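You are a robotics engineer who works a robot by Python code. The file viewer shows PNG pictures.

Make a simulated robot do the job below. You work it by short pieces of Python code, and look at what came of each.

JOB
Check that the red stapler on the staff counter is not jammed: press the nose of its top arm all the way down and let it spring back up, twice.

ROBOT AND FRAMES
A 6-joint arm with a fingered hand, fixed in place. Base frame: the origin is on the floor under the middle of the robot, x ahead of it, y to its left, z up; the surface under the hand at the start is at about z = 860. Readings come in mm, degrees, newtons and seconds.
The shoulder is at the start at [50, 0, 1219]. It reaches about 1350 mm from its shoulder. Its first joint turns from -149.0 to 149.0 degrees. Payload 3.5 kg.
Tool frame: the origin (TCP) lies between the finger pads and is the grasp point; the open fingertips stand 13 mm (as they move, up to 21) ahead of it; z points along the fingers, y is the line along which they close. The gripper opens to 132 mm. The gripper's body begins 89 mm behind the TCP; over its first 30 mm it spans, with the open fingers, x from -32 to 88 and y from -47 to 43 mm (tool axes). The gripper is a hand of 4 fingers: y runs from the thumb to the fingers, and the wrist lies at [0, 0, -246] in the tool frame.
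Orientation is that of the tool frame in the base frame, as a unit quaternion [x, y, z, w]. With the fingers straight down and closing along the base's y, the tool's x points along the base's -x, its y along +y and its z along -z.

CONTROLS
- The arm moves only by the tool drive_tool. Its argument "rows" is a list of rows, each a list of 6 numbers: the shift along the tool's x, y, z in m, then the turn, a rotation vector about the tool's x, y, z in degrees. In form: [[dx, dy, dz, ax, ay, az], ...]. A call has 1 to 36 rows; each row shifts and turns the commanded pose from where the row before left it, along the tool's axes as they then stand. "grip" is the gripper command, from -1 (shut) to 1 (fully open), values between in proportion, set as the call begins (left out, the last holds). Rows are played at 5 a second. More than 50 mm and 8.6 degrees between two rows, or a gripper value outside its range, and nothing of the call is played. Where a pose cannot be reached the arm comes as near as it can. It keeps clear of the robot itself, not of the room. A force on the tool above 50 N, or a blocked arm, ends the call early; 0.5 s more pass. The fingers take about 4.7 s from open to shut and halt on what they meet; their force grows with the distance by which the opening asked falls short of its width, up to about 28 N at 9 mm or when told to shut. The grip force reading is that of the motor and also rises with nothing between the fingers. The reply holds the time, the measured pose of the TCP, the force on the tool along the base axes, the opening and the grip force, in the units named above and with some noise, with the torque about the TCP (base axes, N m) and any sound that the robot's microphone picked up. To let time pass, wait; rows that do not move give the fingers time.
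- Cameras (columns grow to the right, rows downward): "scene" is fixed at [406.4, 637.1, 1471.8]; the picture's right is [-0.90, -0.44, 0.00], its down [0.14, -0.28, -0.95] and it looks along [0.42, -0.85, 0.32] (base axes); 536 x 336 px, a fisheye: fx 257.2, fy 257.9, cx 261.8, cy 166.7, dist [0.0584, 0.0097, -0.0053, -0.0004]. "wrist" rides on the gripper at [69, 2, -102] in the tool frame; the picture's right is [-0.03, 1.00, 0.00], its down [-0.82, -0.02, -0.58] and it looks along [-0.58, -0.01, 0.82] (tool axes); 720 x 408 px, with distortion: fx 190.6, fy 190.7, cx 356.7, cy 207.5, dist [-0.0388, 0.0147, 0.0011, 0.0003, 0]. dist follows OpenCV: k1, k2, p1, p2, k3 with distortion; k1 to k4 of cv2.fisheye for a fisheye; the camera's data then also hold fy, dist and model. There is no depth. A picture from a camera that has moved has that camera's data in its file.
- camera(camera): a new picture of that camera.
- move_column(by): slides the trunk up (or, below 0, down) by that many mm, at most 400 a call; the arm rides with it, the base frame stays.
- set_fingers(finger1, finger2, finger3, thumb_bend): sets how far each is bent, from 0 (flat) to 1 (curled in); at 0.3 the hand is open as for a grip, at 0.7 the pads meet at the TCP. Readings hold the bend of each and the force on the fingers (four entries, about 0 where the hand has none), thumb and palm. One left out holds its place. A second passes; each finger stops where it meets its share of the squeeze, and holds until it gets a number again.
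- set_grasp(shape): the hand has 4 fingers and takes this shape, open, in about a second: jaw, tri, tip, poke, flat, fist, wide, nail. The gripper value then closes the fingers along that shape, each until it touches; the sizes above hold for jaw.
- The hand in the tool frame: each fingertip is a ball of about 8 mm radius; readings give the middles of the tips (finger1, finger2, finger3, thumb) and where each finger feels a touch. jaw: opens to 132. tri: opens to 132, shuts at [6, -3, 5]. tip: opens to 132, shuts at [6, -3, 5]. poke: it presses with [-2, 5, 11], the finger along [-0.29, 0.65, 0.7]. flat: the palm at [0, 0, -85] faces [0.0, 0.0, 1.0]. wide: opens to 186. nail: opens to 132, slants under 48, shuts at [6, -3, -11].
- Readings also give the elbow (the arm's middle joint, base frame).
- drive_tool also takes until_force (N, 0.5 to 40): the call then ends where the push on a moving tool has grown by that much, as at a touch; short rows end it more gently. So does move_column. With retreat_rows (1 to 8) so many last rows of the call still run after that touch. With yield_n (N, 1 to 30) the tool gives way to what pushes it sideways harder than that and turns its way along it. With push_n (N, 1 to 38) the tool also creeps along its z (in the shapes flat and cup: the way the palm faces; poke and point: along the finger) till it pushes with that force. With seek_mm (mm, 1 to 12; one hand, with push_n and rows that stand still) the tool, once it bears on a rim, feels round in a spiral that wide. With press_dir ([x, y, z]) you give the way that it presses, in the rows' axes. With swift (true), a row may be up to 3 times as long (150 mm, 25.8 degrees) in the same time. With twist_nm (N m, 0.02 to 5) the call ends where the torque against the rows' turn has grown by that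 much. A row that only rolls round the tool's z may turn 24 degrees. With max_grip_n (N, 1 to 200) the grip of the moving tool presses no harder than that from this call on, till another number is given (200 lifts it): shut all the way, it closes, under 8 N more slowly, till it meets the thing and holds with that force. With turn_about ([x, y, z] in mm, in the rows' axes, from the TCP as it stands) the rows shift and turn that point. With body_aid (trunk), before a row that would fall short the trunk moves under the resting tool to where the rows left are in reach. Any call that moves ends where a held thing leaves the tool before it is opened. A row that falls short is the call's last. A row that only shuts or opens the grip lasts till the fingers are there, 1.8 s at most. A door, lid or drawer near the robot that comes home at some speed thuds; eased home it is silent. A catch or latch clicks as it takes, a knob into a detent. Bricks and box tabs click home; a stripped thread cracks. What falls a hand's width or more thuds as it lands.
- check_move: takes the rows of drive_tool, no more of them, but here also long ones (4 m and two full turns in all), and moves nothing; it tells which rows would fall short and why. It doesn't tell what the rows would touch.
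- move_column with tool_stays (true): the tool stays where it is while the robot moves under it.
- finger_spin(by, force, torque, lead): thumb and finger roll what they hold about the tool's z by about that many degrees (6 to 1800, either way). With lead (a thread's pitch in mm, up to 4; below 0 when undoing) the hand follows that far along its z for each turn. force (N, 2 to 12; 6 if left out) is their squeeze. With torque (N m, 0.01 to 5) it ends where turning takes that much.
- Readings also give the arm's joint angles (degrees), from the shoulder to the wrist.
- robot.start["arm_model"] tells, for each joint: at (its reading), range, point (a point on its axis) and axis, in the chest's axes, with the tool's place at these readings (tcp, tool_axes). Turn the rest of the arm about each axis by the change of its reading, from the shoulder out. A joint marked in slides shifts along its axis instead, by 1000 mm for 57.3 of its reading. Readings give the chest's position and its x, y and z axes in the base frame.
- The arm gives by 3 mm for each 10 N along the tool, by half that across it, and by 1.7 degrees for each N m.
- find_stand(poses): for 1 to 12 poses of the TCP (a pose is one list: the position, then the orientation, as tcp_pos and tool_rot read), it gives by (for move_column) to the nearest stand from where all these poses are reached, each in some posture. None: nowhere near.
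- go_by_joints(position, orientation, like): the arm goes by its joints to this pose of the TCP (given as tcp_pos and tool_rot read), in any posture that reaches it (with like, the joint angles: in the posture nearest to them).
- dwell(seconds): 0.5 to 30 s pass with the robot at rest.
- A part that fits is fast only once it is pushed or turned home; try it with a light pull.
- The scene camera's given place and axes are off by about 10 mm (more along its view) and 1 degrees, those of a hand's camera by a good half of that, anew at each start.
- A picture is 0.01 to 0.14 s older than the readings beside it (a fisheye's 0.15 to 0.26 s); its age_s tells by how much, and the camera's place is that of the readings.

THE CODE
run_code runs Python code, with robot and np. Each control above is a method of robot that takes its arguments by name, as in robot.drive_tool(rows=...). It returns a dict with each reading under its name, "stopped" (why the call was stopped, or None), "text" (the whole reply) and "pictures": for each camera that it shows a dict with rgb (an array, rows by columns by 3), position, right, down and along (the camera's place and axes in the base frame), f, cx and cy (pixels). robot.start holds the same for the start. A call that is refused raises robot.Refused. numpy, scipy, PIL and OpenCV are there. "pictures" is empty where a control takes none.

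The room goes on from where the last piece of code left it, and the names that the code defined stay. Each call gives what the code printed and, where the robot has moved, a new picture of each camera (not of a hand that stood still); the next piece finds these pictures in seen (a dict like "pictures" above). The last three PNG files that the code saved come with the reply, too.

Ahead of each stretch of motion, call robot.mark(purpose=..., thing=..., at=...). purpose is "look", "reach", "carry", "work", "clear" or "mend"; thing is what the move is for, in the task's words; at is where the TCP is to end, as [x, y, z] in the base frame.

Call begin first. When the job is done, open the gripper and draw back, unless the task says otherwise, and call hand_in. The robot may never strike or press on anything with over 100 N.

Request:
begin()

```text
The code runs in /workdir/runs/start0.
t: 0.0
tcp_pos: [762.3, -197.0, 972.5]
tool_rot: [0.0, 1.0, 0.0, 0.0]
contact_force: [-0.1, 0.7, 0.0]
moment: [-0.01, 0.0, 0.03]
opening: 132.0
grasp_force: 0.1
shape: jaw
bend: [0.3, 0.3, 0.3, 0.3]
finger forces: [0.1, 0.0, 0.0, 0.1, 0.0, 0.0]
fingertips: [[18.1, 73.9, 4.9], [-17.6, 73.9, 4.4], [-17.9, -74.7, 5.2], [17.8, -73.6, 4.4]]
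joint angles: [15.5, 0.0, 7.5, 7.5, 0.0, -90.0, -105.5]
elbow: [665.5, -174.5, 1220.5]
trunk travel left (down, up): [-884.0, 86.0]
chest position: [0.8, -0.4, 1219.0]
chest axes: [[1.0, 0.0, 0.0], [0.0, 1.0, 0.0], [0.0, 0.0, 1.0]]
at 0 s; pictures: scene, wrist
```

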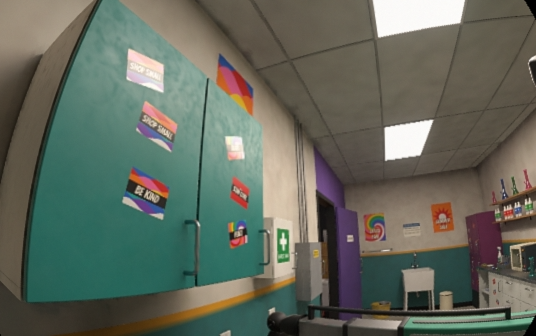

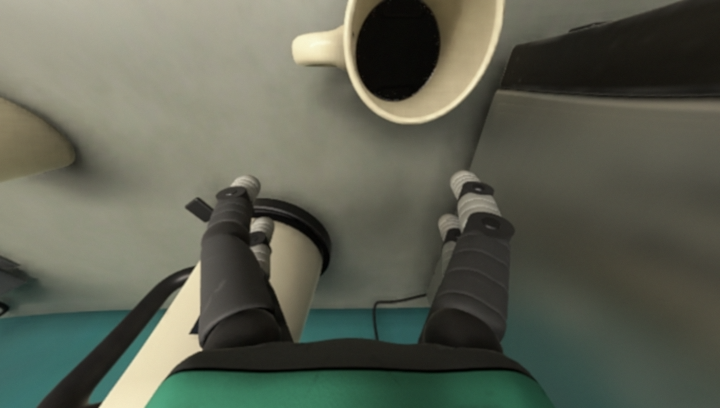

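```python
from PIL import Image
import cv2
s=robot.start
for k,v in s.items():
    if k not in('pictures','text'): print(k,v)
for n,p in s['pictures'].items():
    print(n,{k:v for k,v in p.items() if k!='rgb'})
    im=Image.fromarray(p['rgb']); im.resize((im.width*2,im.height*2),Image.LANCZOS).save(n+'0.png')
```

```text
stopped None
t 0.0
tcp_pos [762.3, -197.0, 972.5]
tool_rot [0.0, 1.0, 0.0, 0.0]
contact_force [-0.1, 0.7, 0.0]
moment [-0.01, 0.0, 0.03]
opening 132.0
grasp_force 0.1
shape jaw
bend [0.3, 0.3, 0.3, 0.3]
finger forces [0.1, 0.0, 0.0, 0.1, 0.0, 0.0]
fingertips [[18.1, 73.9, 4.9], [-17.6, 73.9, 4.4], [-17.9, -74.7, 5.2], [17.8, -73.6, 4.4]]
joint angles [15.5, 0.0, 7.5, 7.5, 0.0, -90.0, -105.5]
elbow [665.5, -174.5, 1220.5]
trunk travel left (down, up) [-884.0, 86.0]
chest position [0.8, -0.4, 1219.0]
chest axes [[1.0, 0.0, 0.0], [0.0, 1.0, 0.0], [0.0, 0.0, 1.0]]
arm_model {'at': [15.52, 0.01, 7.46, 7.46, -0.01, -90.0, -105.52], 'range': [[-147.0, 147.0], [0.0, 0.0], [0.0, 18.0], [0.0, 18.0], [-164.0, 164.0], [-115.0, 115.0], [-172.0, 172.0]], 'point': [[50.0, 0.0, -110.0], [50.0, 0.0, 0.0], [522.3, -131.1, 0.0], [667.0, -171.3, 0.0], [667.0, -171.3, 0.0], [763.3, -198.1, 0.0], [763.3, -198.1, -65.0]], 'axis': [[0.0, 0.0, -1.0], [0.0, 0.0, 0.0], [0.9636, -0.2676, 0.0], [0.9636, -0.2676, 0.0], [0.9636, -0.2676, 0.0], [-0.2676, -0.9635, 0.0001], [0.0, -0.0001, -1.0]], 'slides': [False, False, True, True, False, False, False], 'tcp': [763.3, -198.1, -246.3], 'tool_axes': [[-1.0, 0.0, 0.0], [0.0, 1.0, -0.0001], [0.0, -0.0001, -1.0]]}
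scene {'position': array([ 406.4,  637.1, 1471.8]), 'right': array([-0.897 , -0.4421,  0.    ]), 'down': array([ 0.1402, -0.2845, -0.9484]), 'along': array([ 0.4193, -0.8507,  0.3171]), 'f': 257.2, 'cx': 261.8, 'cy': 166.7, 'fy': 257.9, 'dist': array([ 0.0584,  0.0097, -0.0053, -0.0004]), 'model': 'fisheye', 'age_s': 0.163}
wrist {'position': array([ 692. , -196.8, 1073.7]), 'right': array([0.0258, 0.9997, 0.001 ]), 'down': array([ 0.8163, -0.0217,  0.5772]), 'along': array([ 0.577 , -0.0141, -0.8166]), 'f': 190.6, 'cx': 356.7, 'cy': 207.5, 'fy': 190.7, 'dist': array([-0.0388,  0.0147,  0.0011,  0.0003,  0.    ]), 'model': 'radial', 'age_s': 0.029}
at 0 s; pictures: scene0.png, wrist0.png
```

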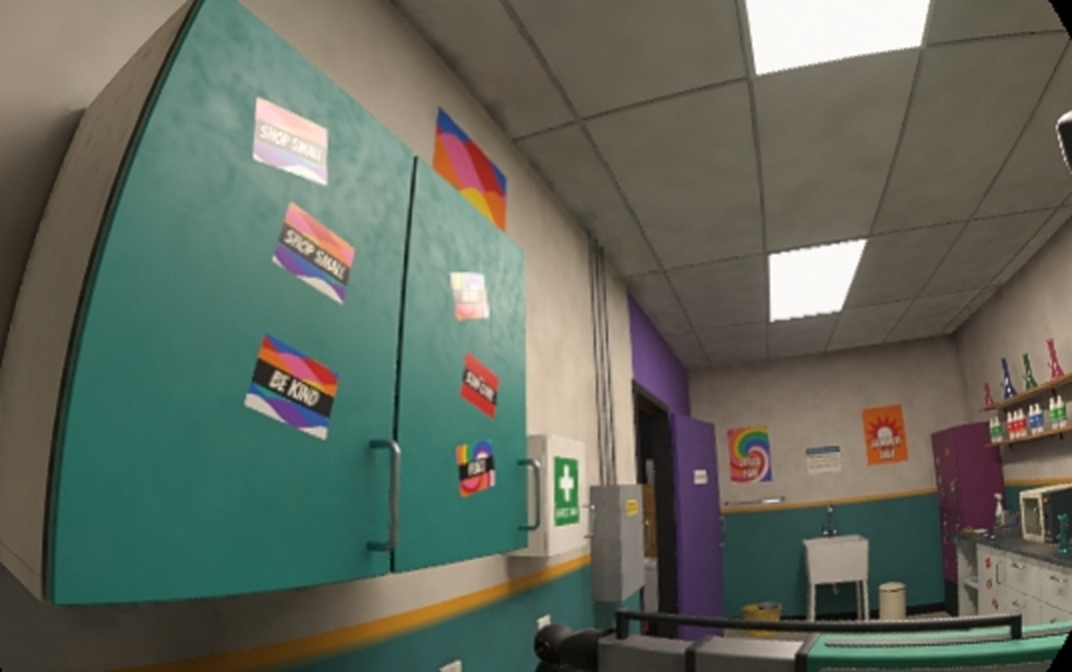

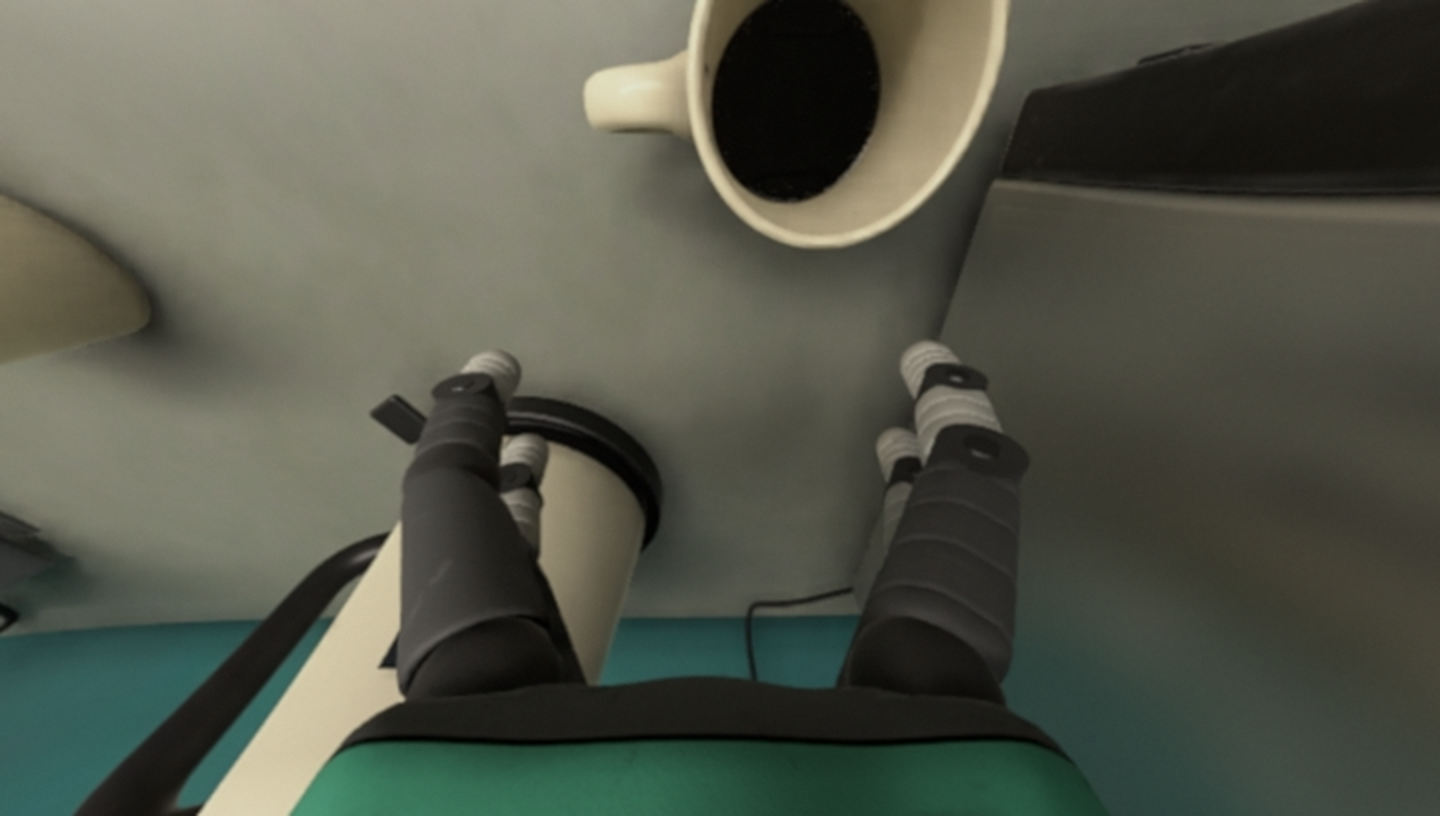

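```python
from scipy.spatial.transform import Rotation as Rot, Slerp
np.set_printoptions(precision=1,suppress=True,linewidth=150)
def ray(p,u,v):
    K=np.array([[p['f'],0,p['cx']],[0,p['fy'],p['cy']],[0,0,1.]])
    pt=np.array([[[u,v]]],float)
    if p['model']=='fisheye': n=cv2.fisheye.undistortPoints(pt,K,np.array(p['dist']))[0,0]
    else: n=cv2.undistortPointsIter(pt,K,np.array(p['dist']),None,None,(3,100,1e-9))[0,0]
    d=p['along']+n[0]*p['right']+n[1]*p['down']
    return d/np.linalg.norm(d)
def hit(p,u,v,val=860,ax=2):
    d=ray(p,u,v); return p['position']+d*(val-p['position'][ax])/d[ax]
def proj(p,X):
    X=np.atleast_2d(np.array(X,float))-p['position']
    c=np.stack([X@p['right'],X@p['down'],X@p['along']],1)
    K=np.array([[p['f'],0,p['cx']],[0,p['fy'],p['cy']],[0,0,1.]])
    if p['model']=='fisheye': return cv2.fisheye.projectPoints(c[None],np.zeros(3),np.zeros(3),K,np.array(p['dist']))[0][0]
    return cv2.projectPoints(c,np.zeros(3),np.zeros(3),K,np.array(p['dist']))[0][:,0]
def tri(obs):
    A=np.zeros((3,3));b=np.zeros(3)
    for p,u,v in obs:
        d=ray(p,u,v);M=np.eye(3)-np.outer(d,d);A+=M;b+=M@p['position']
    X=np.linalg.solve(A,b)
    return X,[np.round(proj(p,X)[0]-[u,v],1) for p,u,v in obs]
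def mkrows(p0,R0,wps,step=30,ang=6):
    rows=[];p=np.array(p0,float);R=R0
    for p1,R1 in wps:
        p1=np.array(p1,float)
        n=int(max(1,np.ceil(np.linalg.norm(p1-p)/step),np.ceil(np.degrees((R.inv()*R1).magnitude())/ang)))
        sl=Slerp([0,1],Rot.concatenate([R,R1]));pa=p.copy()
        for i in range(1,n+1):
            q=pa+(p1-pa)*i/n;Q=sl(i/n)
            rows.append(list(R.inv().apply(q-p)/1000)+list((R.inv()*Q).as_rotvec(degrees=True)))
            p,R=q,Q
    return [[float(x) for x in r] for r in rows]
w0=s['pictures']['wrist'];sc=s['pictures']['scene']
for n,uv in dict(mw_front=(515,46),mw_side=(497,90),mw_back=(427,295),wall=(340,308),wall2=(60,313),kettle_r=(331,250),kettle_f=(265,198),beige=(76,155),beige2=(0,97),gray=(35,280),top=(357,0),tl=(0,0)).items(): print(n,hit(w0,*uv))
for uv in [(344,40),(410,124),(504,10)]: print('rim',hit(w0,*uv,955))
for uv in [(25,301),(196,287),(264,273)]: print('cab',hit(sc,*uv,790,0))
R0=Rot.from_quat(s['tool_rot']);P0=np.array(s['tcp_pos'])
print(robot.check_move(rows=mkrows(P0,R0,[(P0+[0,0,80],R0),([560,-200,1052],R0)]))['text'])
```

```text
mw_front [673.8 -57.9 860. ]
mw_side [706.4 -60.4 860. ]
mw_back [1067.7  -61.1  860. ]
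wall [1114.6 -244.6  860. ]
wall2 [1111.6 -869.2  860. ]
kettle_r [ 926.8 -244.7  860. ]
kettle_f [ 824.1 -322.6  860. ]
beige [ 759.3 -523.7  860. ]
beige2 [ 706. -533.  860.]
gray [ 988.9 -795.6  860. ]
top [ 642.7 -195.1  860. ]
tl [ 647.2 -459.9  860. ]
rim [ 677.8 -202.4  955. ]
rim [ 716.7 -166.   955. ]
rim [ 669.5 -130.3  955. ]
cab [ 790.   532.3 1382.3]
cab [ 790.   184.5 1387.4]
cab [ 790.  -157.7 1396.2]
would fall short: row 1, 2, 3 (row 1: the arm can't take that pose from this posture; short by 27.0 mm and 0.0 degrees; no clear posture reaches the last pose from here; with body_aid the robot looks for a place from which the rows are in reach)
fingertips at the last pose, as now bent (base frame): [[543.0, -127.0, 1047.0], [579.0, -127.0, 1047.0], [579.0, -275.0, 1047.0], [543.0, -275.0, 1047.0]]
at 0 s; pictures: scene, wrist
```

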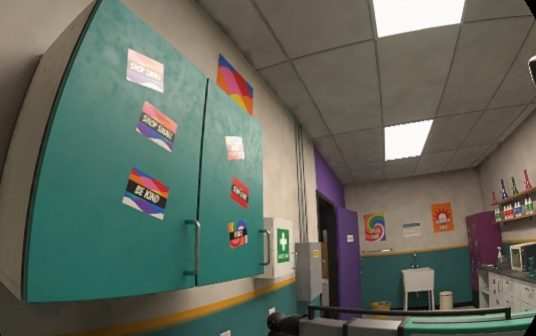

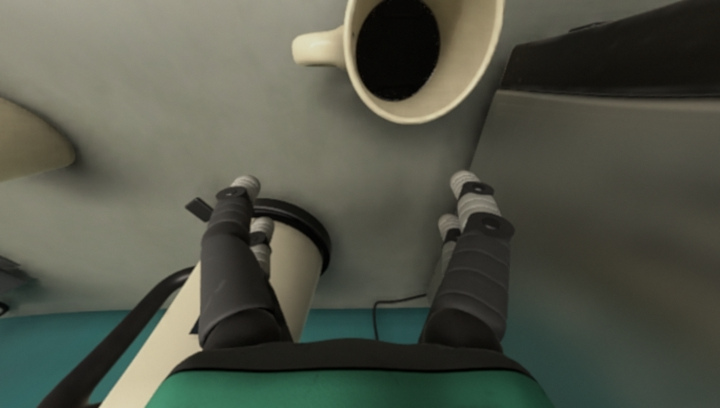

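```python
robot.mark(purpose="look",thing="red stapler",at=[570,-200,1050])
r=robot.move_column(by=78)
print(r['text'])
w1=robot.camera(camera='wrist')['pictures']['wrist']
Image.fromarray(w1['rgb']).resize((1440,816),Image.LANCZOS).save('w1.png')
```

```text
t: 1.4
tcp_pos: [763.0, -198.4, 1050.9]
tool_rot: [0.0, 1.0, 0.0, 0.0]
contact_force: [0.5, 0.5, -0.2]
moment: [-0.02, 0.01, -0.02]
opening: 132.0
grasp_force: 0.1
shape: jaw
bend: [0.3, 0.3, 0.3, 0.3]
finger forces: [0.0, 0.0, 0.1, 0.0, 0.0, 0.0]
fingertips: [[18.1, 73.9, 4.9], [-17.6, 73.9, 4.4], [-17.9, -74.7, 5.2], [17.8, -73.6, 4.4]]
joint angles: [15.5, 0.0, 7.5, 7.5, 0.0, -90.0, -105.5]
elbow: [666.1, -171.8, 1298.1]
trunk travel left (down, up): [-962.0, 8.0]
chest position: [-0.6, -0.7, 1296.5]
chest axes: [[1.0, 0.0, -0.0001], [0.0, 1.0, 0.0], [0.0001, 0.0, 1.0]]
at 1 s; pictures: scene, wrist, w1.png
```

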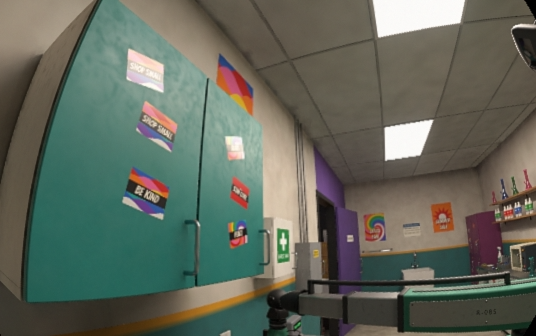

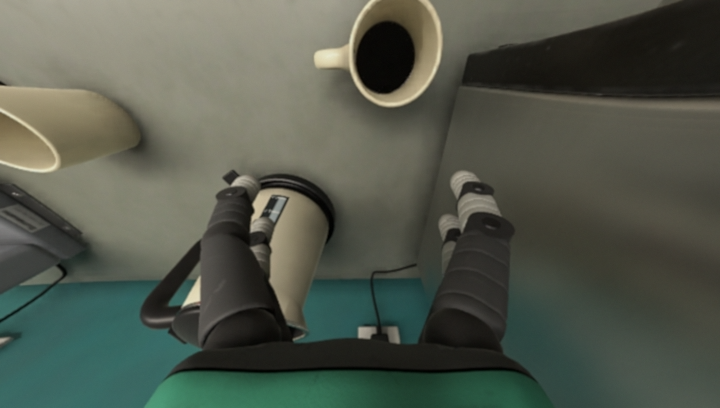

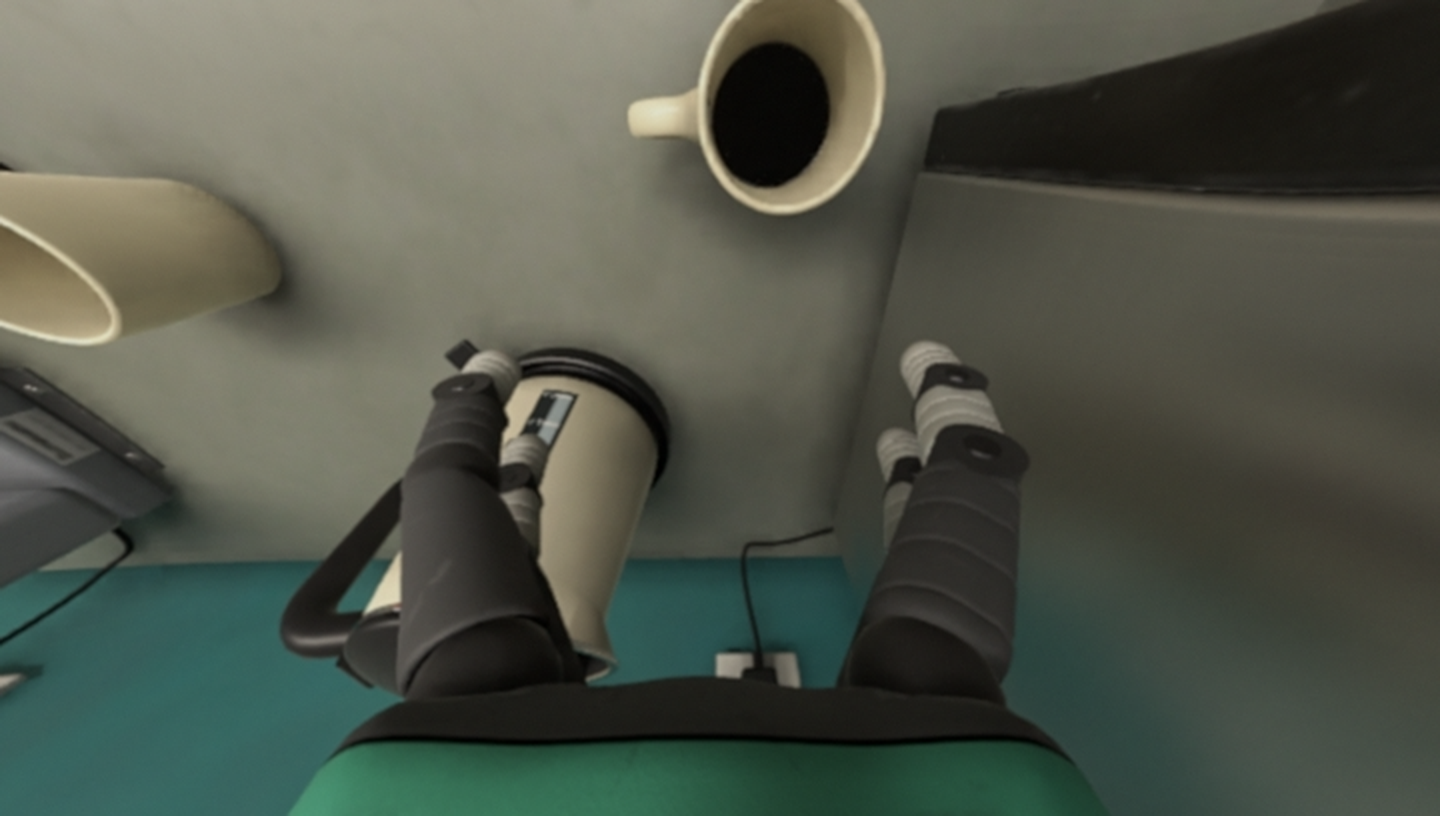

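```python
print(hit(w1,2,83), w1['rgb'][80:87,0:6].reshape(-1,3).tolist())
P=np.array(r['tcp_pos'])
rows=mkrows(P,R0,[([570,-260,P[2]],R0)],step=30)
c=robot.check_move(rows=rows);print(c['text'])
if 'fall short' not in c['text'] or 'no row' in c['text'].lower():
    robot.mark(purpose="look",thing="red stapler",at=[570,-260,1051])
    r=robot.drive_tool(rows=rows);print(r['text'])
    w2=robot.camera(camera='wrist')['pictures']['wrist']
    Image.fromarray(w2['rgb']).resize((1440,816),Image.LANCZOS).save('w2.png')
```

```text
[ 697.8 -638.9  860. ] [[106, 104, 91], [112, 109, 97], [117, 114, 101], [119, 116, 103], [118, 116, 101], [119, 116, 102], [66, 64, 55], [82, 80, 70], [100, 99, 87], [109, 108, 95], [114, 112, 99], [116, 113, 99], [29, 27, 20], [46, 44, 36], [68, 66, 58], [86, 84, 74], [101, 99, 87], [111, 108, 96], [18, 15, 8], [21, 18, 11], [33, 29, 22], [52, 49, 40], [76, 73, 63], [96, 93, 82], [46, 40, 29], [40, 35, 24], [34, 29, 18], [34, 30, 19], [46, 42, 30], [67, 62, 50], [114, 107, 89], [111, 104, 86], [109, 102, 85], [104, 97, 80], [97, 89, 72], [93, 85, 69], [175, 165, 141], [178, 168, 143], [179, 169, 145], [178, 167, 144], [170, 159, 136], [161, 151, 128]]
every row is in reach
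fingertips at the last pose, as now bent (base frame): [[552.0, -186.0, 1046.0], [588.0, -186.0, 1046.0], [588.0, -334.0, 1046.0], [552.0, -334.0, 1046.0]]
t: 3.3
tcp_pos: [570.6, -260.4, 1050.1]
tool_rot: [0.0, 1.0, 0.0, 0.001]
contact_force: [0.1, 0.8, -0.1]
moment: [-0.01, -0.02, 0.0]
opening: 132.0
grasp_force: 0.0
shape: jaw
bend: [0.3, 0.3, 0.3, 0.3]
finger forces: [0.1, 0.0, 0.1, 0.1, 0.1, 0.0]
fingertips: [[18.1, 73.9, 4.9], [-17.6, 73.9, 4.4], [-17.9, -74.7, 5.2], [17.8, -73.6, 4.4]]
joint angles: [26.6, 0.0, 2.9, 2.9, 0.1, -89.9, -116.6]
elbow: [480.0, -215.6, 1294.1]
joints allow a turn about the tool's z of: [280.0, -50.0]
trunk travel left (down, up): [-962.0, 8.0]
chest position: [-0.6, -0.6, 1296.5]
chest axes: [[1.0, 0.0, -0.0002], [0.0, 1.0, -0.0001], [0.0002, 0.0001, 1.0]]
at 3 s; pictures: scene, wrist, w2.png
```

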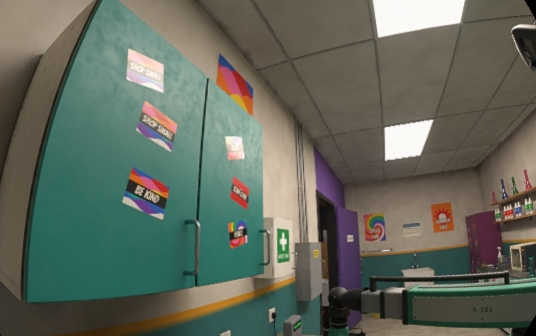

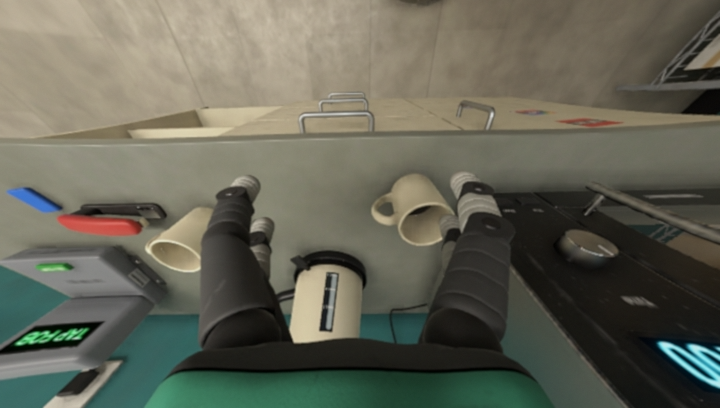

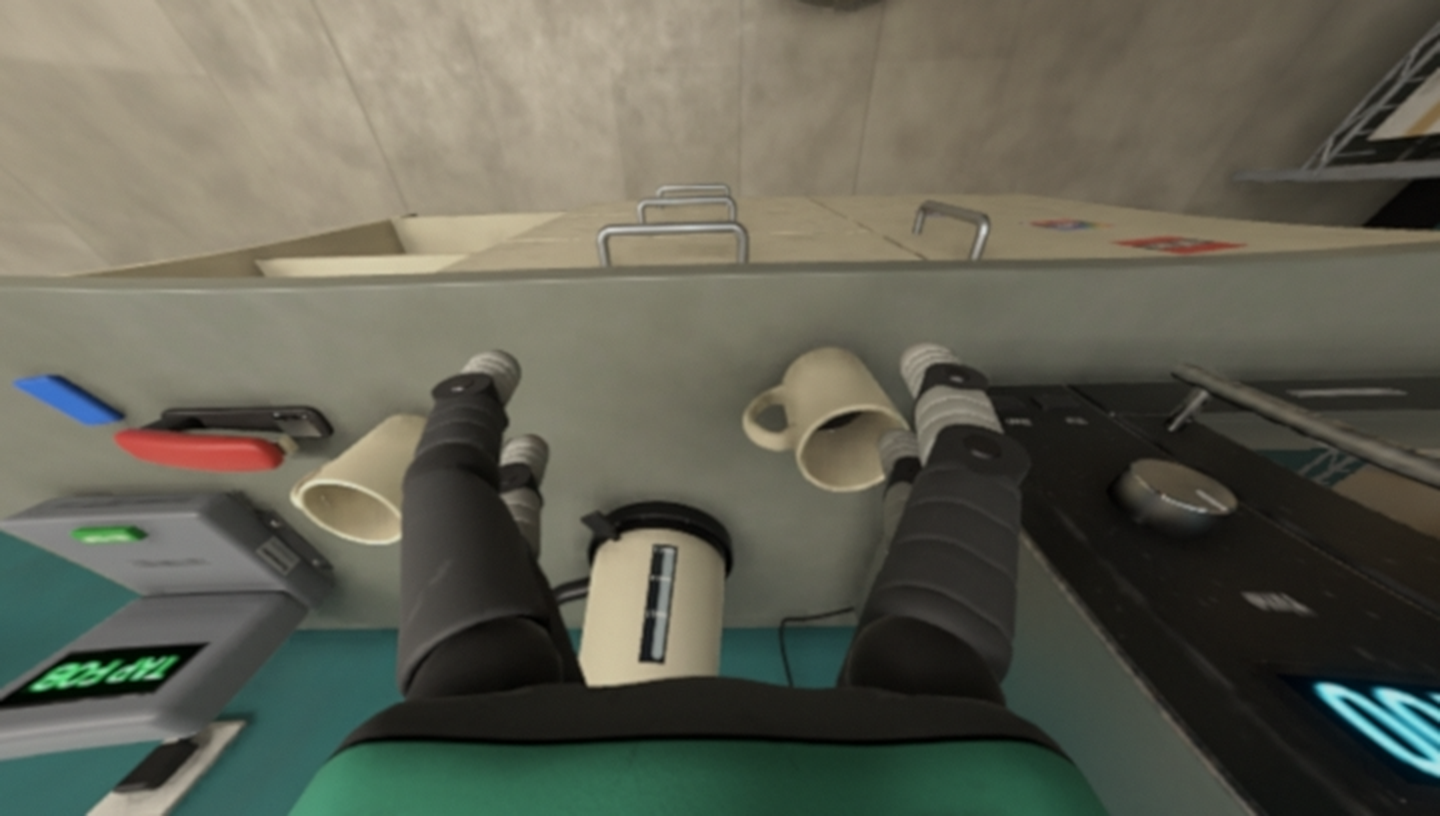

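```python
def crop(p,box,k,name):
    im=Image.fromarray(p['rgb']).crop(box);im.resize((im.width*k,im.height*k),Image.BICUBIC).save(name)
crop(w2,(0,170,220,320),6,'c2.png')
print('table',tri([(w0,497,90),(w1,462,85)]),tri([(w0,515,46),(w1,469,55)]),tri([(w0,376,302),(w1,373,272),(w2,391,311)]))
for n,uv,z in [('base nose',(165,216),870),('base nose2',(157,204),870),('base rear',(82,205),870),('red nose',(141,228),915),('red rear',(58,219),905),('blue',(35,199),865),('mug rim',(147,247),955),('mug rim',(190,272),955),('clock',(166,287),860),('clock',(125,250),860),('edge',(200,143),860),('edge',(20,145),860)]: print(n,hit(w2,*uv,z))
```

```text
table (array([706.4, -61.7, 862. ]), [array([-0. ,  0.1]), array([ 0. , -0.1])]) (array([676. , -69.9, 878.7]), [array([-0.3,  1.1]), array([ 0.1, -0.8])]) (array([1097.1, -167.8,  859.5]), [array([-1.1,  1.2]), array([0.1, 0.1]), array([ 0.6, -1. ])])
base nose [ 710.7 -633.9  870. ]
base nose2 [ 682.9 -631.5  870. ]
base rear [ 681.5 -765.9  870. ]
red nose [ 701.3 -631.   915. ]
red rear [ 685.7 -762.9  905. ]
blue [ 670.1 -835.7  865. ]
mug rim [ 705.5 -585.9  955. ]
mug rim [ 767.9 -553.   955. ]
clock [ 962.3 -798.5  860. ]
clock [ 812.8 -799.8  860. ]
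edge [ 579.4 -504.2  860. ]
edge [ 579.4 -766.5  860. ]
at 3 s; pictures: c2.png
```

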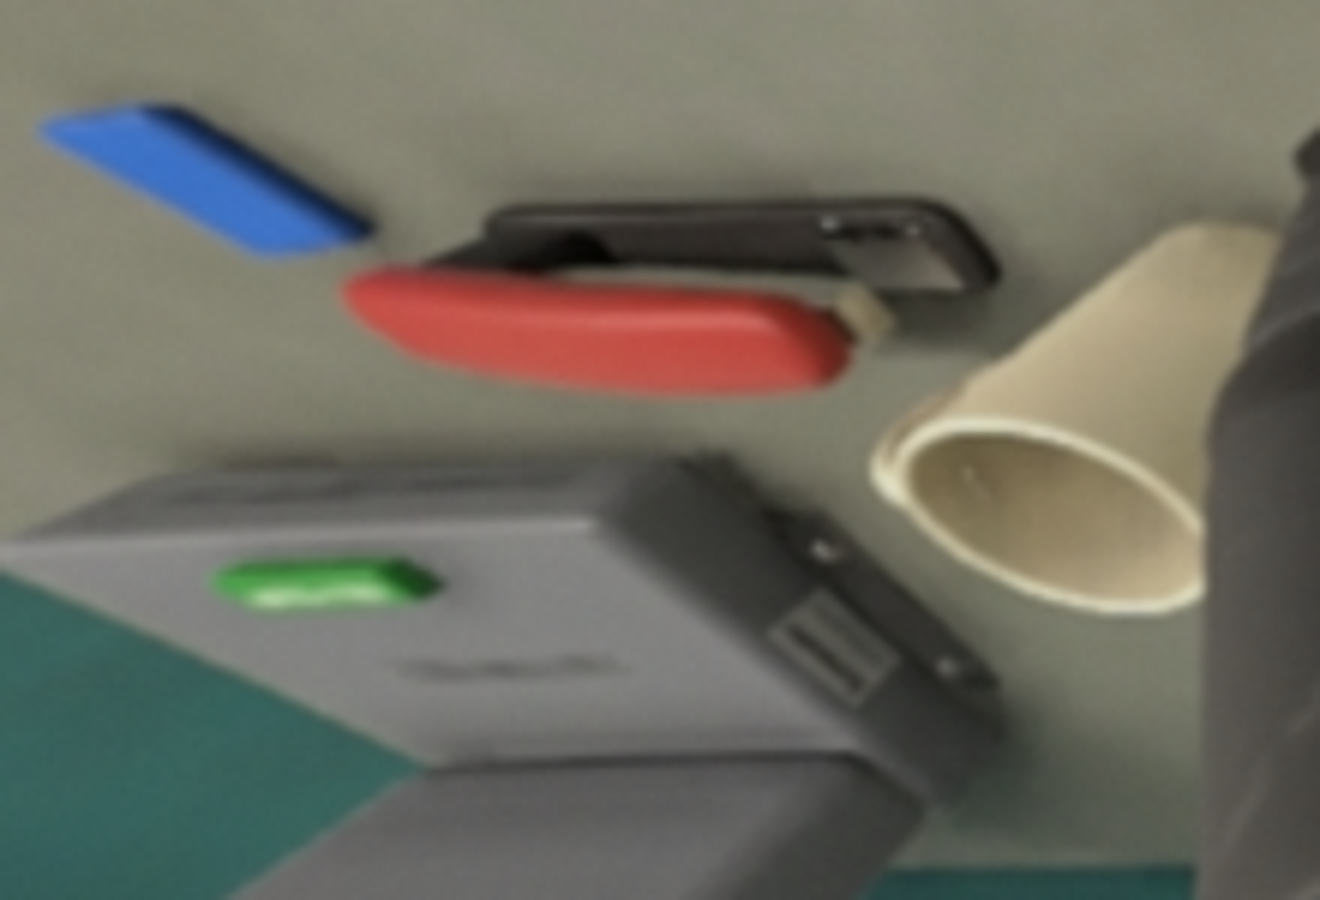

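```python
robot.mark(purpose="reach",thing="nose of the red stapler's top arm",at=[697,-645,940])
r=robot.set_grasp(shape='poke');print(r['text'])
```

```text
t: 4.9
tcp_pos: [570.6, -260.6, 1050.1]
tool_rot: [0.0, 1.0, 0.0, 0.0]
contact_force: [0.2, 0.0, 0.8]
moment: [0.02, -0.02, 0.01]
opening: 0.1
grasp_force: 0.1
shape: poke
bend: [0.79, 0.81, 0.8, 0.31]
finger forces: [0.0, 0.1, 0.1, 0.0, 0.0, 0.0]
fingertips: [[17.9, 12.0, -31.1], [-18.0, 10.7, -31.9], [-18.0, -10.0, -30.4], [1.4, 0.2, 3.9]]
joint angles: [26.6, 0.0, 2.9, 2.9, 0.0, -90.0, -116.6]
elbow: [481.4, -215.6, 1299.1]
trunk travel left (down, up): [-962.0, 8.0]
chest position: [-0.8, -0.7, 1296.5]
chest axes: [[1.0, 0.0, 0.0], [0.0, 1.0, 0.0], [0.0, 0.0, 1.0]]
at 5 s; pictures: scene, wrist
```

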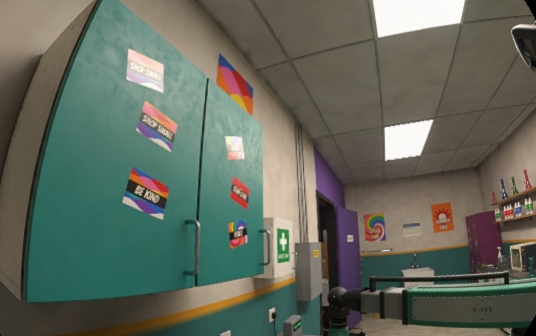

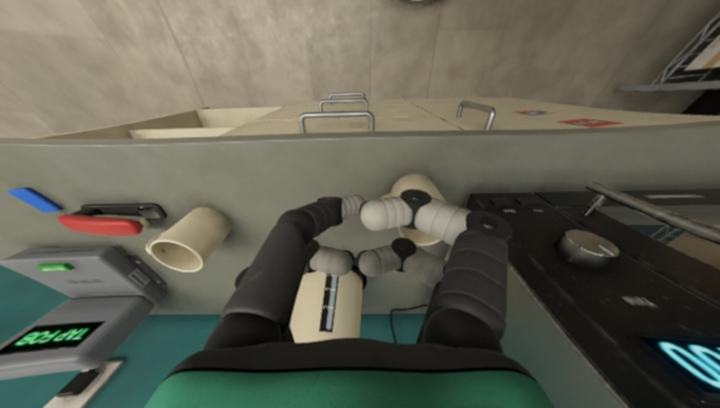

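```python
w2b=seen['wrist']
P=np.array(r['tcp_pos'])
def Rz(a): return R0*Rot.from_euler('z',a,degrees=True)
rows=mkrows(P,R0,[([660,-590,P[2]],Rz(70))],step=32,ang=7)
c=robot.check_move(rows=rows);print(c['text'])
if 'every row is in reach' in c['text']:
    r=robot.drive_tool(rows=rows);print(r['text'])
    w3=robot.camera(camera='wrist')['pictures']['wrist']
    Image.fromarray(w3['rgb']).resize((1440,816),Image.LANCZOS).save('w3.png')
```

```text
every row is in reach
fingertips at the last pose, as now bent (base frame): [[665.0, -568.0, 1082.0], [675.0, -602.0, 1083.0], [656.0, -609.0, 1082.0], [659.0, -588.0, 1047.0]]
t: 7.6
tcp_pos: [660.1, -588.6, 1050.6]
tool_rot: [0.574, 0.819, 0.001, 0.0]
contact_force: [1.1, 0.0, 0.6]
moment: [0.02, -0.02, 0.01]
opening: 0.1
grasp_force: 0.0
shape: poke
bend: [0.81, 0.81, 0.81, 0.31]
finger forces: [0.0, 0.1, 0.1, 0.0, 0.0, 0.0]
fingertips: [[18.0, 11.1, -33.2], [-18.4, 10.2, -32.4], [-18.0, -10.7, -33.5], [-0.1, 0.1, 6.4]]
joint angles: [44.1, 0.0, 10.5, 10.5, 0.2, -90.0, -64.1]
elbow: [586.4, -520.6, 1297.2]
joints allow a turn about the tool's z of: [230.0, -100.0]
trunk travel left (down, up): [-962.0, 8.0]
chest position: [-0.7, -0.5, 1296.5]
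chest axes: [[1.0, 0.0, -0.0001], [0.0, 1.0, -0.0002], [0.0001, 0.0002, 1.0]]
at 8 s; pictures: scene, wrist, w3.png
```

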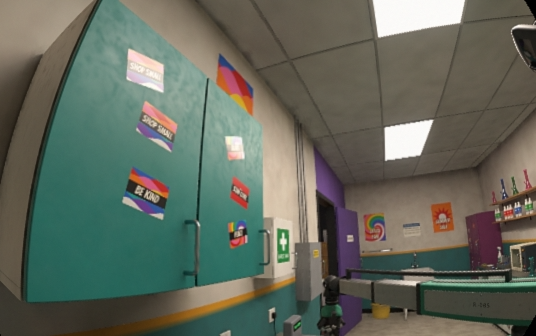

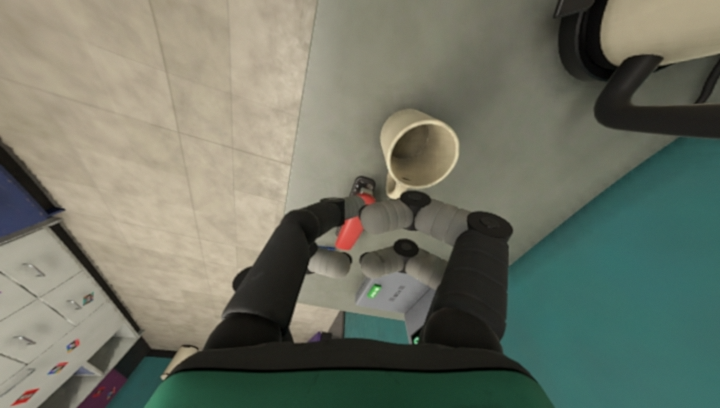

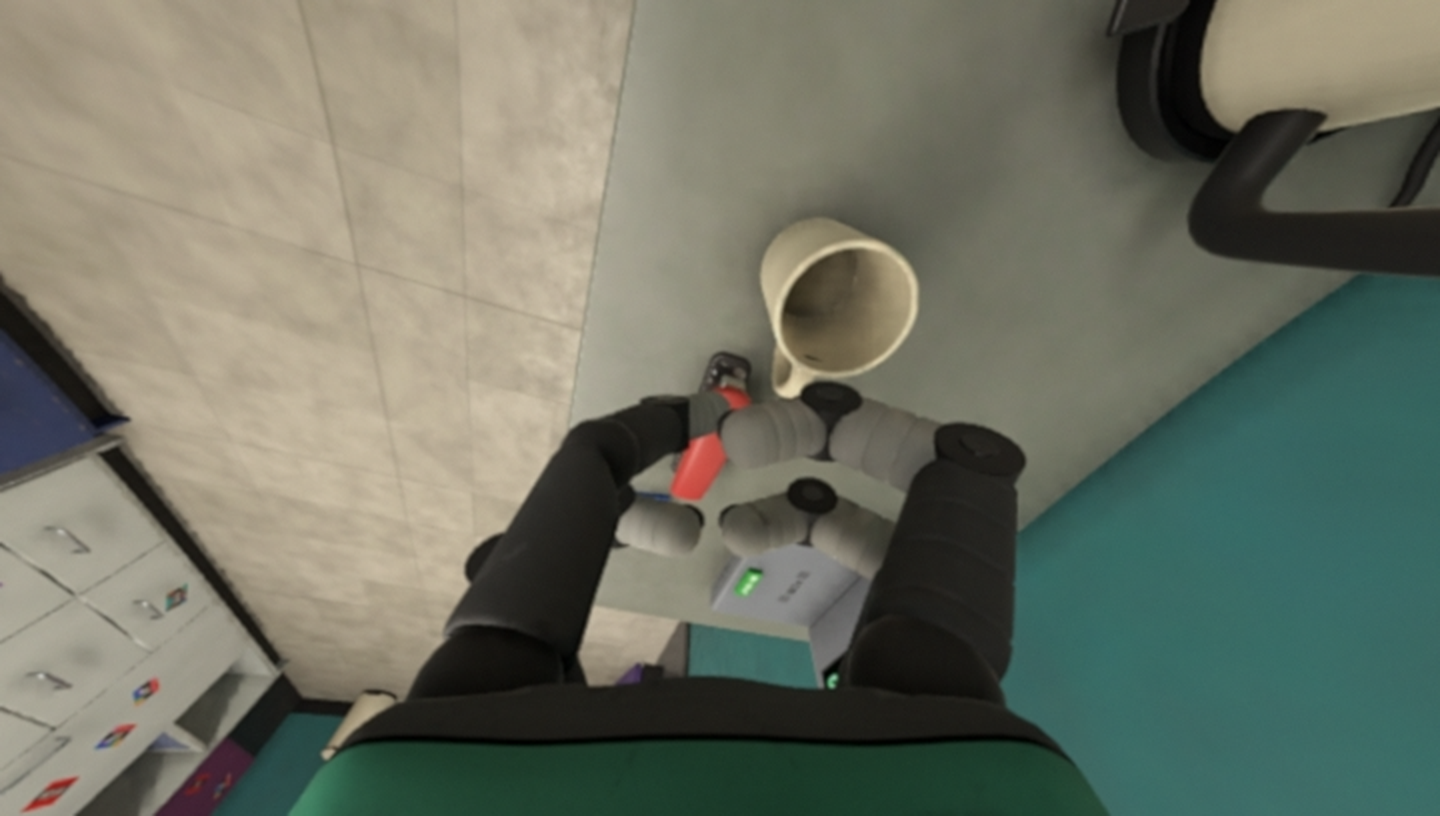

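```python
def avg(n=6):
    ps=[robot.camera(camera='wrist')['pictures']['wrist'] for _ in range(n)]
    p=dict(ps[-1]);p['rgb']=np.mean([q['rgb'] for q in ps],0).astype(np.uint8)
    for k in('position','right','down','along'):p[k]=np.mean([q[k] for q in ps],0)
    return p
w3=avg()
crop(w3,(320,150,440,260),10,'c3.png')
crop(w2b,(50,190,240,280),8,'c2.png')
print(w3['position'])
```

```text
[ 636.3 -524.5 1151.3]
at 8 s; pictures: c3.png, c2.png
```

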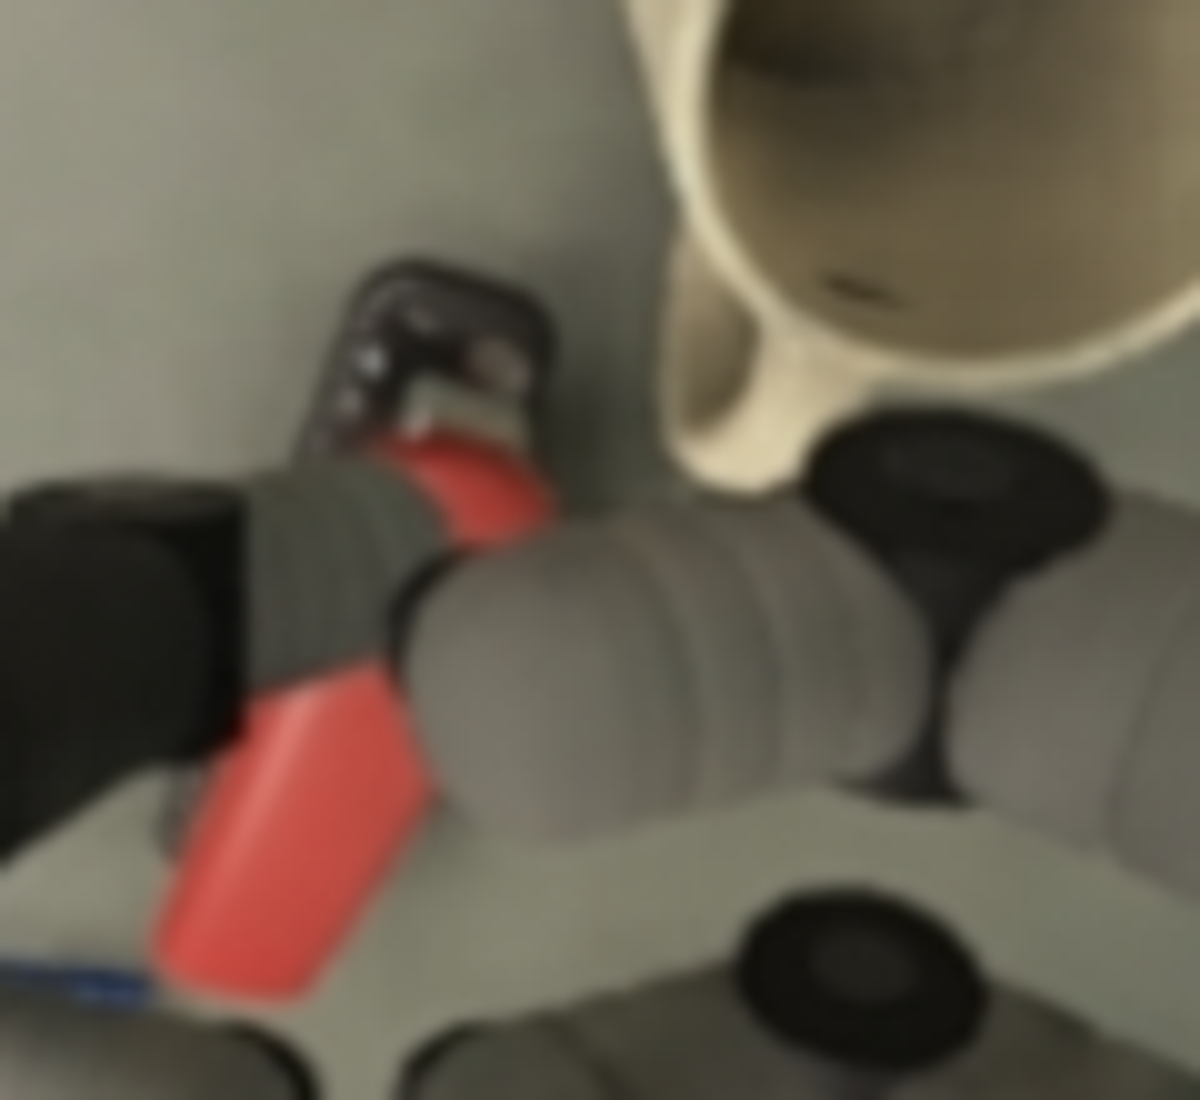

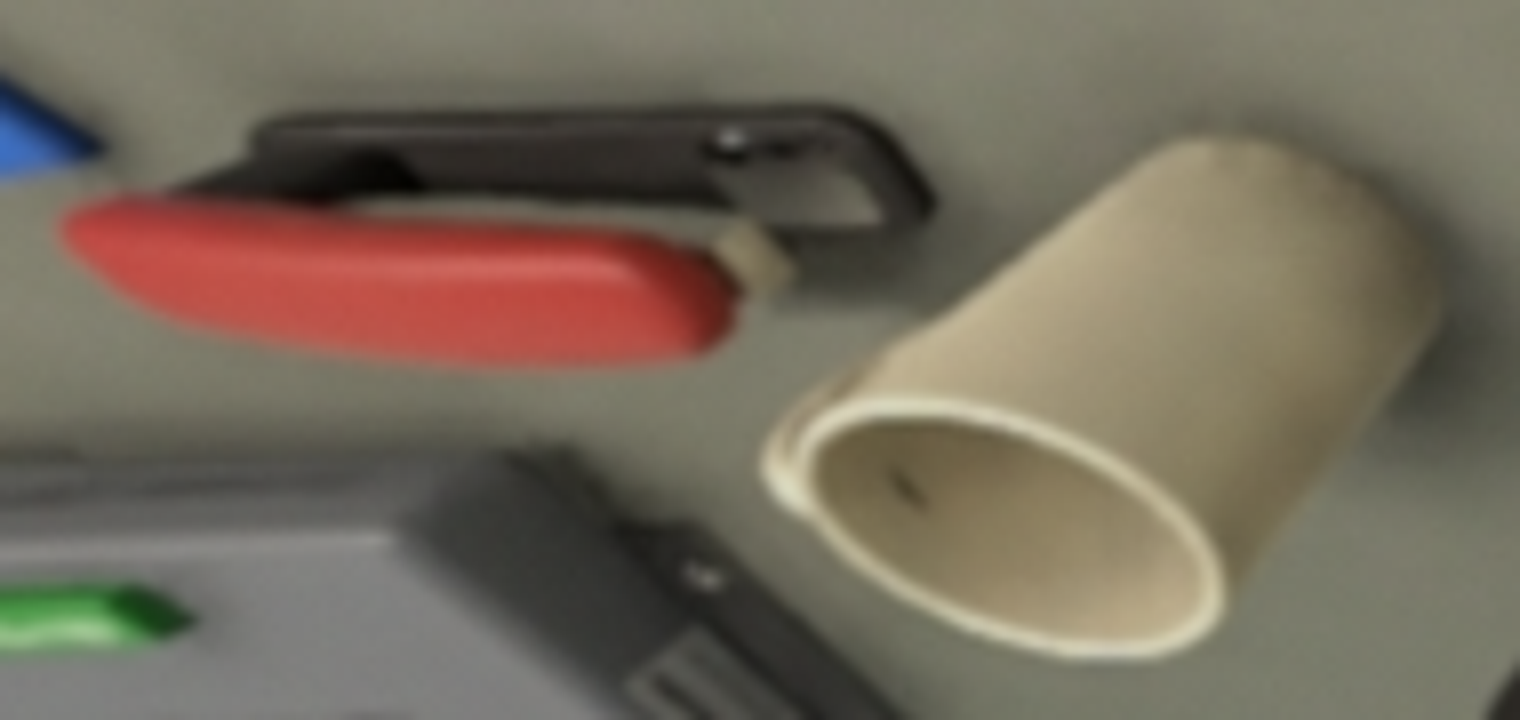

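```python
a=lambda x,y:(w2b,50+x/8-.5,190+y/8-.5)
b=lambda x,y:(w3,320+x/10-.5,150+y/10-.5)
for n,o in dict(mag_l=[a(750,220),b(425,375)],mag_r=[a(797,272),b(525,405)],nose_tip=[a(728,280),b(470,432)],rear=[a(85,262),b(225,995)],base_front=[a(895,155),b(480,272)],mark=[a(905,490),b(860,288)],handle=[a(775,470),b(745,475)]).items(): print(n,*tri(o))
for z in (945,950,955,960):
    A=np.array([hit(*a(x,y),z) for x,y in [(800,470),(920,402),(1100,455),(1218,590),(1120,652),(920,590)]])
    B=np.array([hit(w3,x/2,y/2,z) for x,y in [(777,320),(800,268),(860,242),(917,295),(895,348),(835,376)]])
    for Q in(A,B):
        k=np.linalg.lstsq(np.c_[2*Q[:,:2],np.ones(6)],(Q[:,:2]**2).sum(1),rcond=None)[0];print(z,k[:2],round(np.sqrt(k[2]+k[0]**2+k[1]**2),1))
for z in (905,915,922):
    print(z,[hit(*b(x,y),z) for x,y in [(555,505),(370,445),(435,800),(205,780),(300,995),(152,950)]])
    print(z,[hit(*a(x,y),z) for x,y in [(620,232),(620,272),(690,357),(400,218),(450,368)]])
print([hit(*b(x,y),866) for x,y in [(355,290),(555,335),(295,455),(160,830)]])
```

```text
mag_l [ 695.9 -658.4  885.4] [array([-3.3, -1.8]), array([ 3.3, -0.6])]
mag_r [ 713.  -659.8  883.7] [array([-2.6, -1.6]), array([ 2.9, -0.5])]
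nose_tip [ 704.3 -660.1  895.8] [array([-3.7, -2. ]), array([ 3.8, -0.7])]
rear [ 701.5 -799.5  890.8] [array([-3.3, -0.8]), array([ 1.6, -0.5])]
base_front [ 702.9 -654.4  853.1] [array([-1.4, -1. ]), array([ 1.6, -0.3])]
mark [ 735.2 -606.1  930.9] [array([-2.4, -2.1]), array([ 3.9, -0.3])]
handle [ 734.7 -639.5  925.6] [array([-2.3, -1.7]), array([ 3.2, -0.3])]
945 [ 738.9 -567.2] 38.4
945 [ 731.7 -573.3] 38.8
950 [ 733.1 -559.8] 37.5
950 [ 729.4 -572.2] 37.9
955 [ 727.4 -552.3] 36.5
955 [ 727.1 -571. ] 36.9
960 [ 721.6 -544.9] 35.6
960 [ 724.8 -569.8] 36.0
905 [array([ 713.9, -666.2,  905. ]), array([ 683.5, -665. ,  905. ]), array([ 716.6, -728.8,  905. ]), array([ 677.8, -736.9,  905. ]), array([ 708.9, -782.4,  905. ]), array([ 679.7, -779.6,  905. ])]
905 [array([ 687.9, -655.8,  905. ]), array([ 698.8, -663.9,  905. ]), array([ 723.8, -666.8,  905. ]), array([ 682.9, -697.4,  905. ]), array([ 725.5, -721.9,  905. ])]
915 [array([ 710.7, -660.4,  915. ]), array([ 681.6, -659.3,  915. ]), array([ 713.3, -720.5,  915. ]), array([ 676.2, -728.3,  915. ]), array([ 706., -772.,  915.]), array([ 677.9, -769.3,  915. ])]
915 [array([ 680.3, -639.8,  915. ]), array([ 690.8, -647.6,  915. ]), array([ 714.8, -650.3,  915. ]), array([ 675.5, -679.7,  915. ]), array([ 716.4, -703.2,  915. ])]
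922 [array([ 708.5, -656.4,  922. ]), array([ 680.2, -655.3,  922. ]), array([ 711. , -714.7,  922. ]), array([ 675. , -722.3,  922. ]), array([ 703.9, -764.6,  922. ]), array([ 676.7, -762. ,  922. ])]
922 [array([ 675. , -628.5,  922. ]), array([ 685.1, -636.1,  922. ]), array([ 708.4, -638.8,  922. ]), array([ 670.4, -667.3,  922. ]), array([ 710. , -690.1,  922. ])]
[array([ 679.2, -659.7,  866. ]), array([ 713.6, -657. ,  866. ]), array([ 679.2, -693.3,  866. ]), array([ 679.4, -786.3,  866. ])]
at 8 s; pictures: none, as the robot has not moved
```

```python
from scipy.ndimage import map_coordinates, gaussian_filter
from scipy.optimize import least_squares
def gray(p): return gaussian_filter(p['rgb'].astype(float).mean(2),0.6)
def snap(p,pts,mode,w=3):
    pts=np.array(pts);t=np.gradient(pts,axis=0);n=np.c_[-t[:,1],t[:,0]];n/=np.linalg.norm(n,axis=1)[:,None]
    ss=np.arange(-w,w+.01,.1);out=[]
    ch=[gaussian_filter(p['rgb'][...,i].astype(float),.7) for i in range(3)]
    for q,m in zip(pts,n):
        L=q+ss[:,None]*m
        v=np.array([map_coordinates(c,[L[:,1],L[:,0]],order=3,mode='nearest') for c in ch])
        sc_=v.sum(0) if mode=='ridge' else np.linalg.norm(np.gradient(v,axis=1),axis=0)
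        i=sc_.argmax()
        if 0<i<len(ss)-1 and 2<L[i,0]<717 and 2<L[i,1]<405: out.append(L[i])
    return np.array(out)
def rim(p,pts,keep=lambda q:True):
    Q=np.array([hit(p,*q,955) for q in pts])
    k=np.linalg.lstsq(np.c_[2*Q[:,:2],np.ones(len(Q))],(Q[:,:2]**2).sum(1),rcond=None)[0];R=np.sqrt(k[2]+k[0]**2+k[1]**2)
    t=np.linspace(0,2*np.pi,25)[:-1]
    o=snap(p,proj(p,np.c_[k[0]+R*np.cos(t),k[1]+R*np.sin(t),955+0*t]),'ridge')
    return np.array([q for q in o if keep(q)])
def line(p,q1,q2,z=860,n=10):
    A,B=hit(p,*q1,z),hit(p,*q2,z);return snap(p,proj(p,A+np.linspace(0,1,n)[:,None]*(B-A)),'edge',2.5)
h=lambda L:[(x/2-.25,y/2-.25) for x,y in L]
F=[('m2',w2b,rim(w2b,[a(x,y)[1:] for x,y in [(800,470),(920,402),(1100,455),(1218,590),(1120,652),(920,590)]])),
('m2',w3,rim(w3,h([(777,320),(800,268),(860,242),(917,295),(895,348),(835,376)]))),
('m2',w1,rim(w1,h([(5,222),(60,255),(110,305),(112,335),(70,342),(5,324)]))),
('m1',w0,rim(w0,h([(697,20),(695,120),(740,212),(820,242),(920,198),(990,80),(1002,10)]))),
('m1',w1,rim(w1,h([(703,100),(730,185),(790,210),(860,160),(882,80),(850,5),(730,18)]))),
('m1',w2,rim(w2,h([(797,455),(815,420),(855,405),(885,415),(815,483),(850,489)]),lambda q:q[0]<436)),
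('wall',w0,line(w0,(315,308),(365,308),n=4)),('wall',w0,line(w0,(30,314),(120,310),n=5)),
('wall',w1,line(w1,(320,279),(365,279),n=4)),('wall',w1,line(w1,(75,283),(150,280),n=5)),
('wall',w2,line(w2,(155,315),(195,314),n=4)),('wall',w2,line(w2,(365,314),(385,314),n=3)),
('wall',w3,line(w3,(520,261),(670,143))),
('edge',w3,line(w3,(316,5),(286,205))),
('edge',w2,line(w2,(100,145),(650,127))),
]
ims=[]
for p in(w0,w1,w2,w3):
    im=cv2.resize(p['rgb'],None,fx=2,fy=2,interpolation=cv2.INTER_CUBIC)
    for n,q,pts in F:
        if q is p or (p is w2 and q is w2b):
            for u in pts: cv2.circle(im,(int(round(u[0]*2+.5)),int(round(u[1]*2+.5))),2,(255,0,255),-1)
    ims.append(im)
Image.fromarray(np.vstack(ims[:2])).save('f01.png');Image.fromarray(ims[2]).save('f2.png');Image.fromarray(ims[3]).save('f3.png')
```

```text
at 8 s; pictures: f01.png, f2.png, f3.png
```

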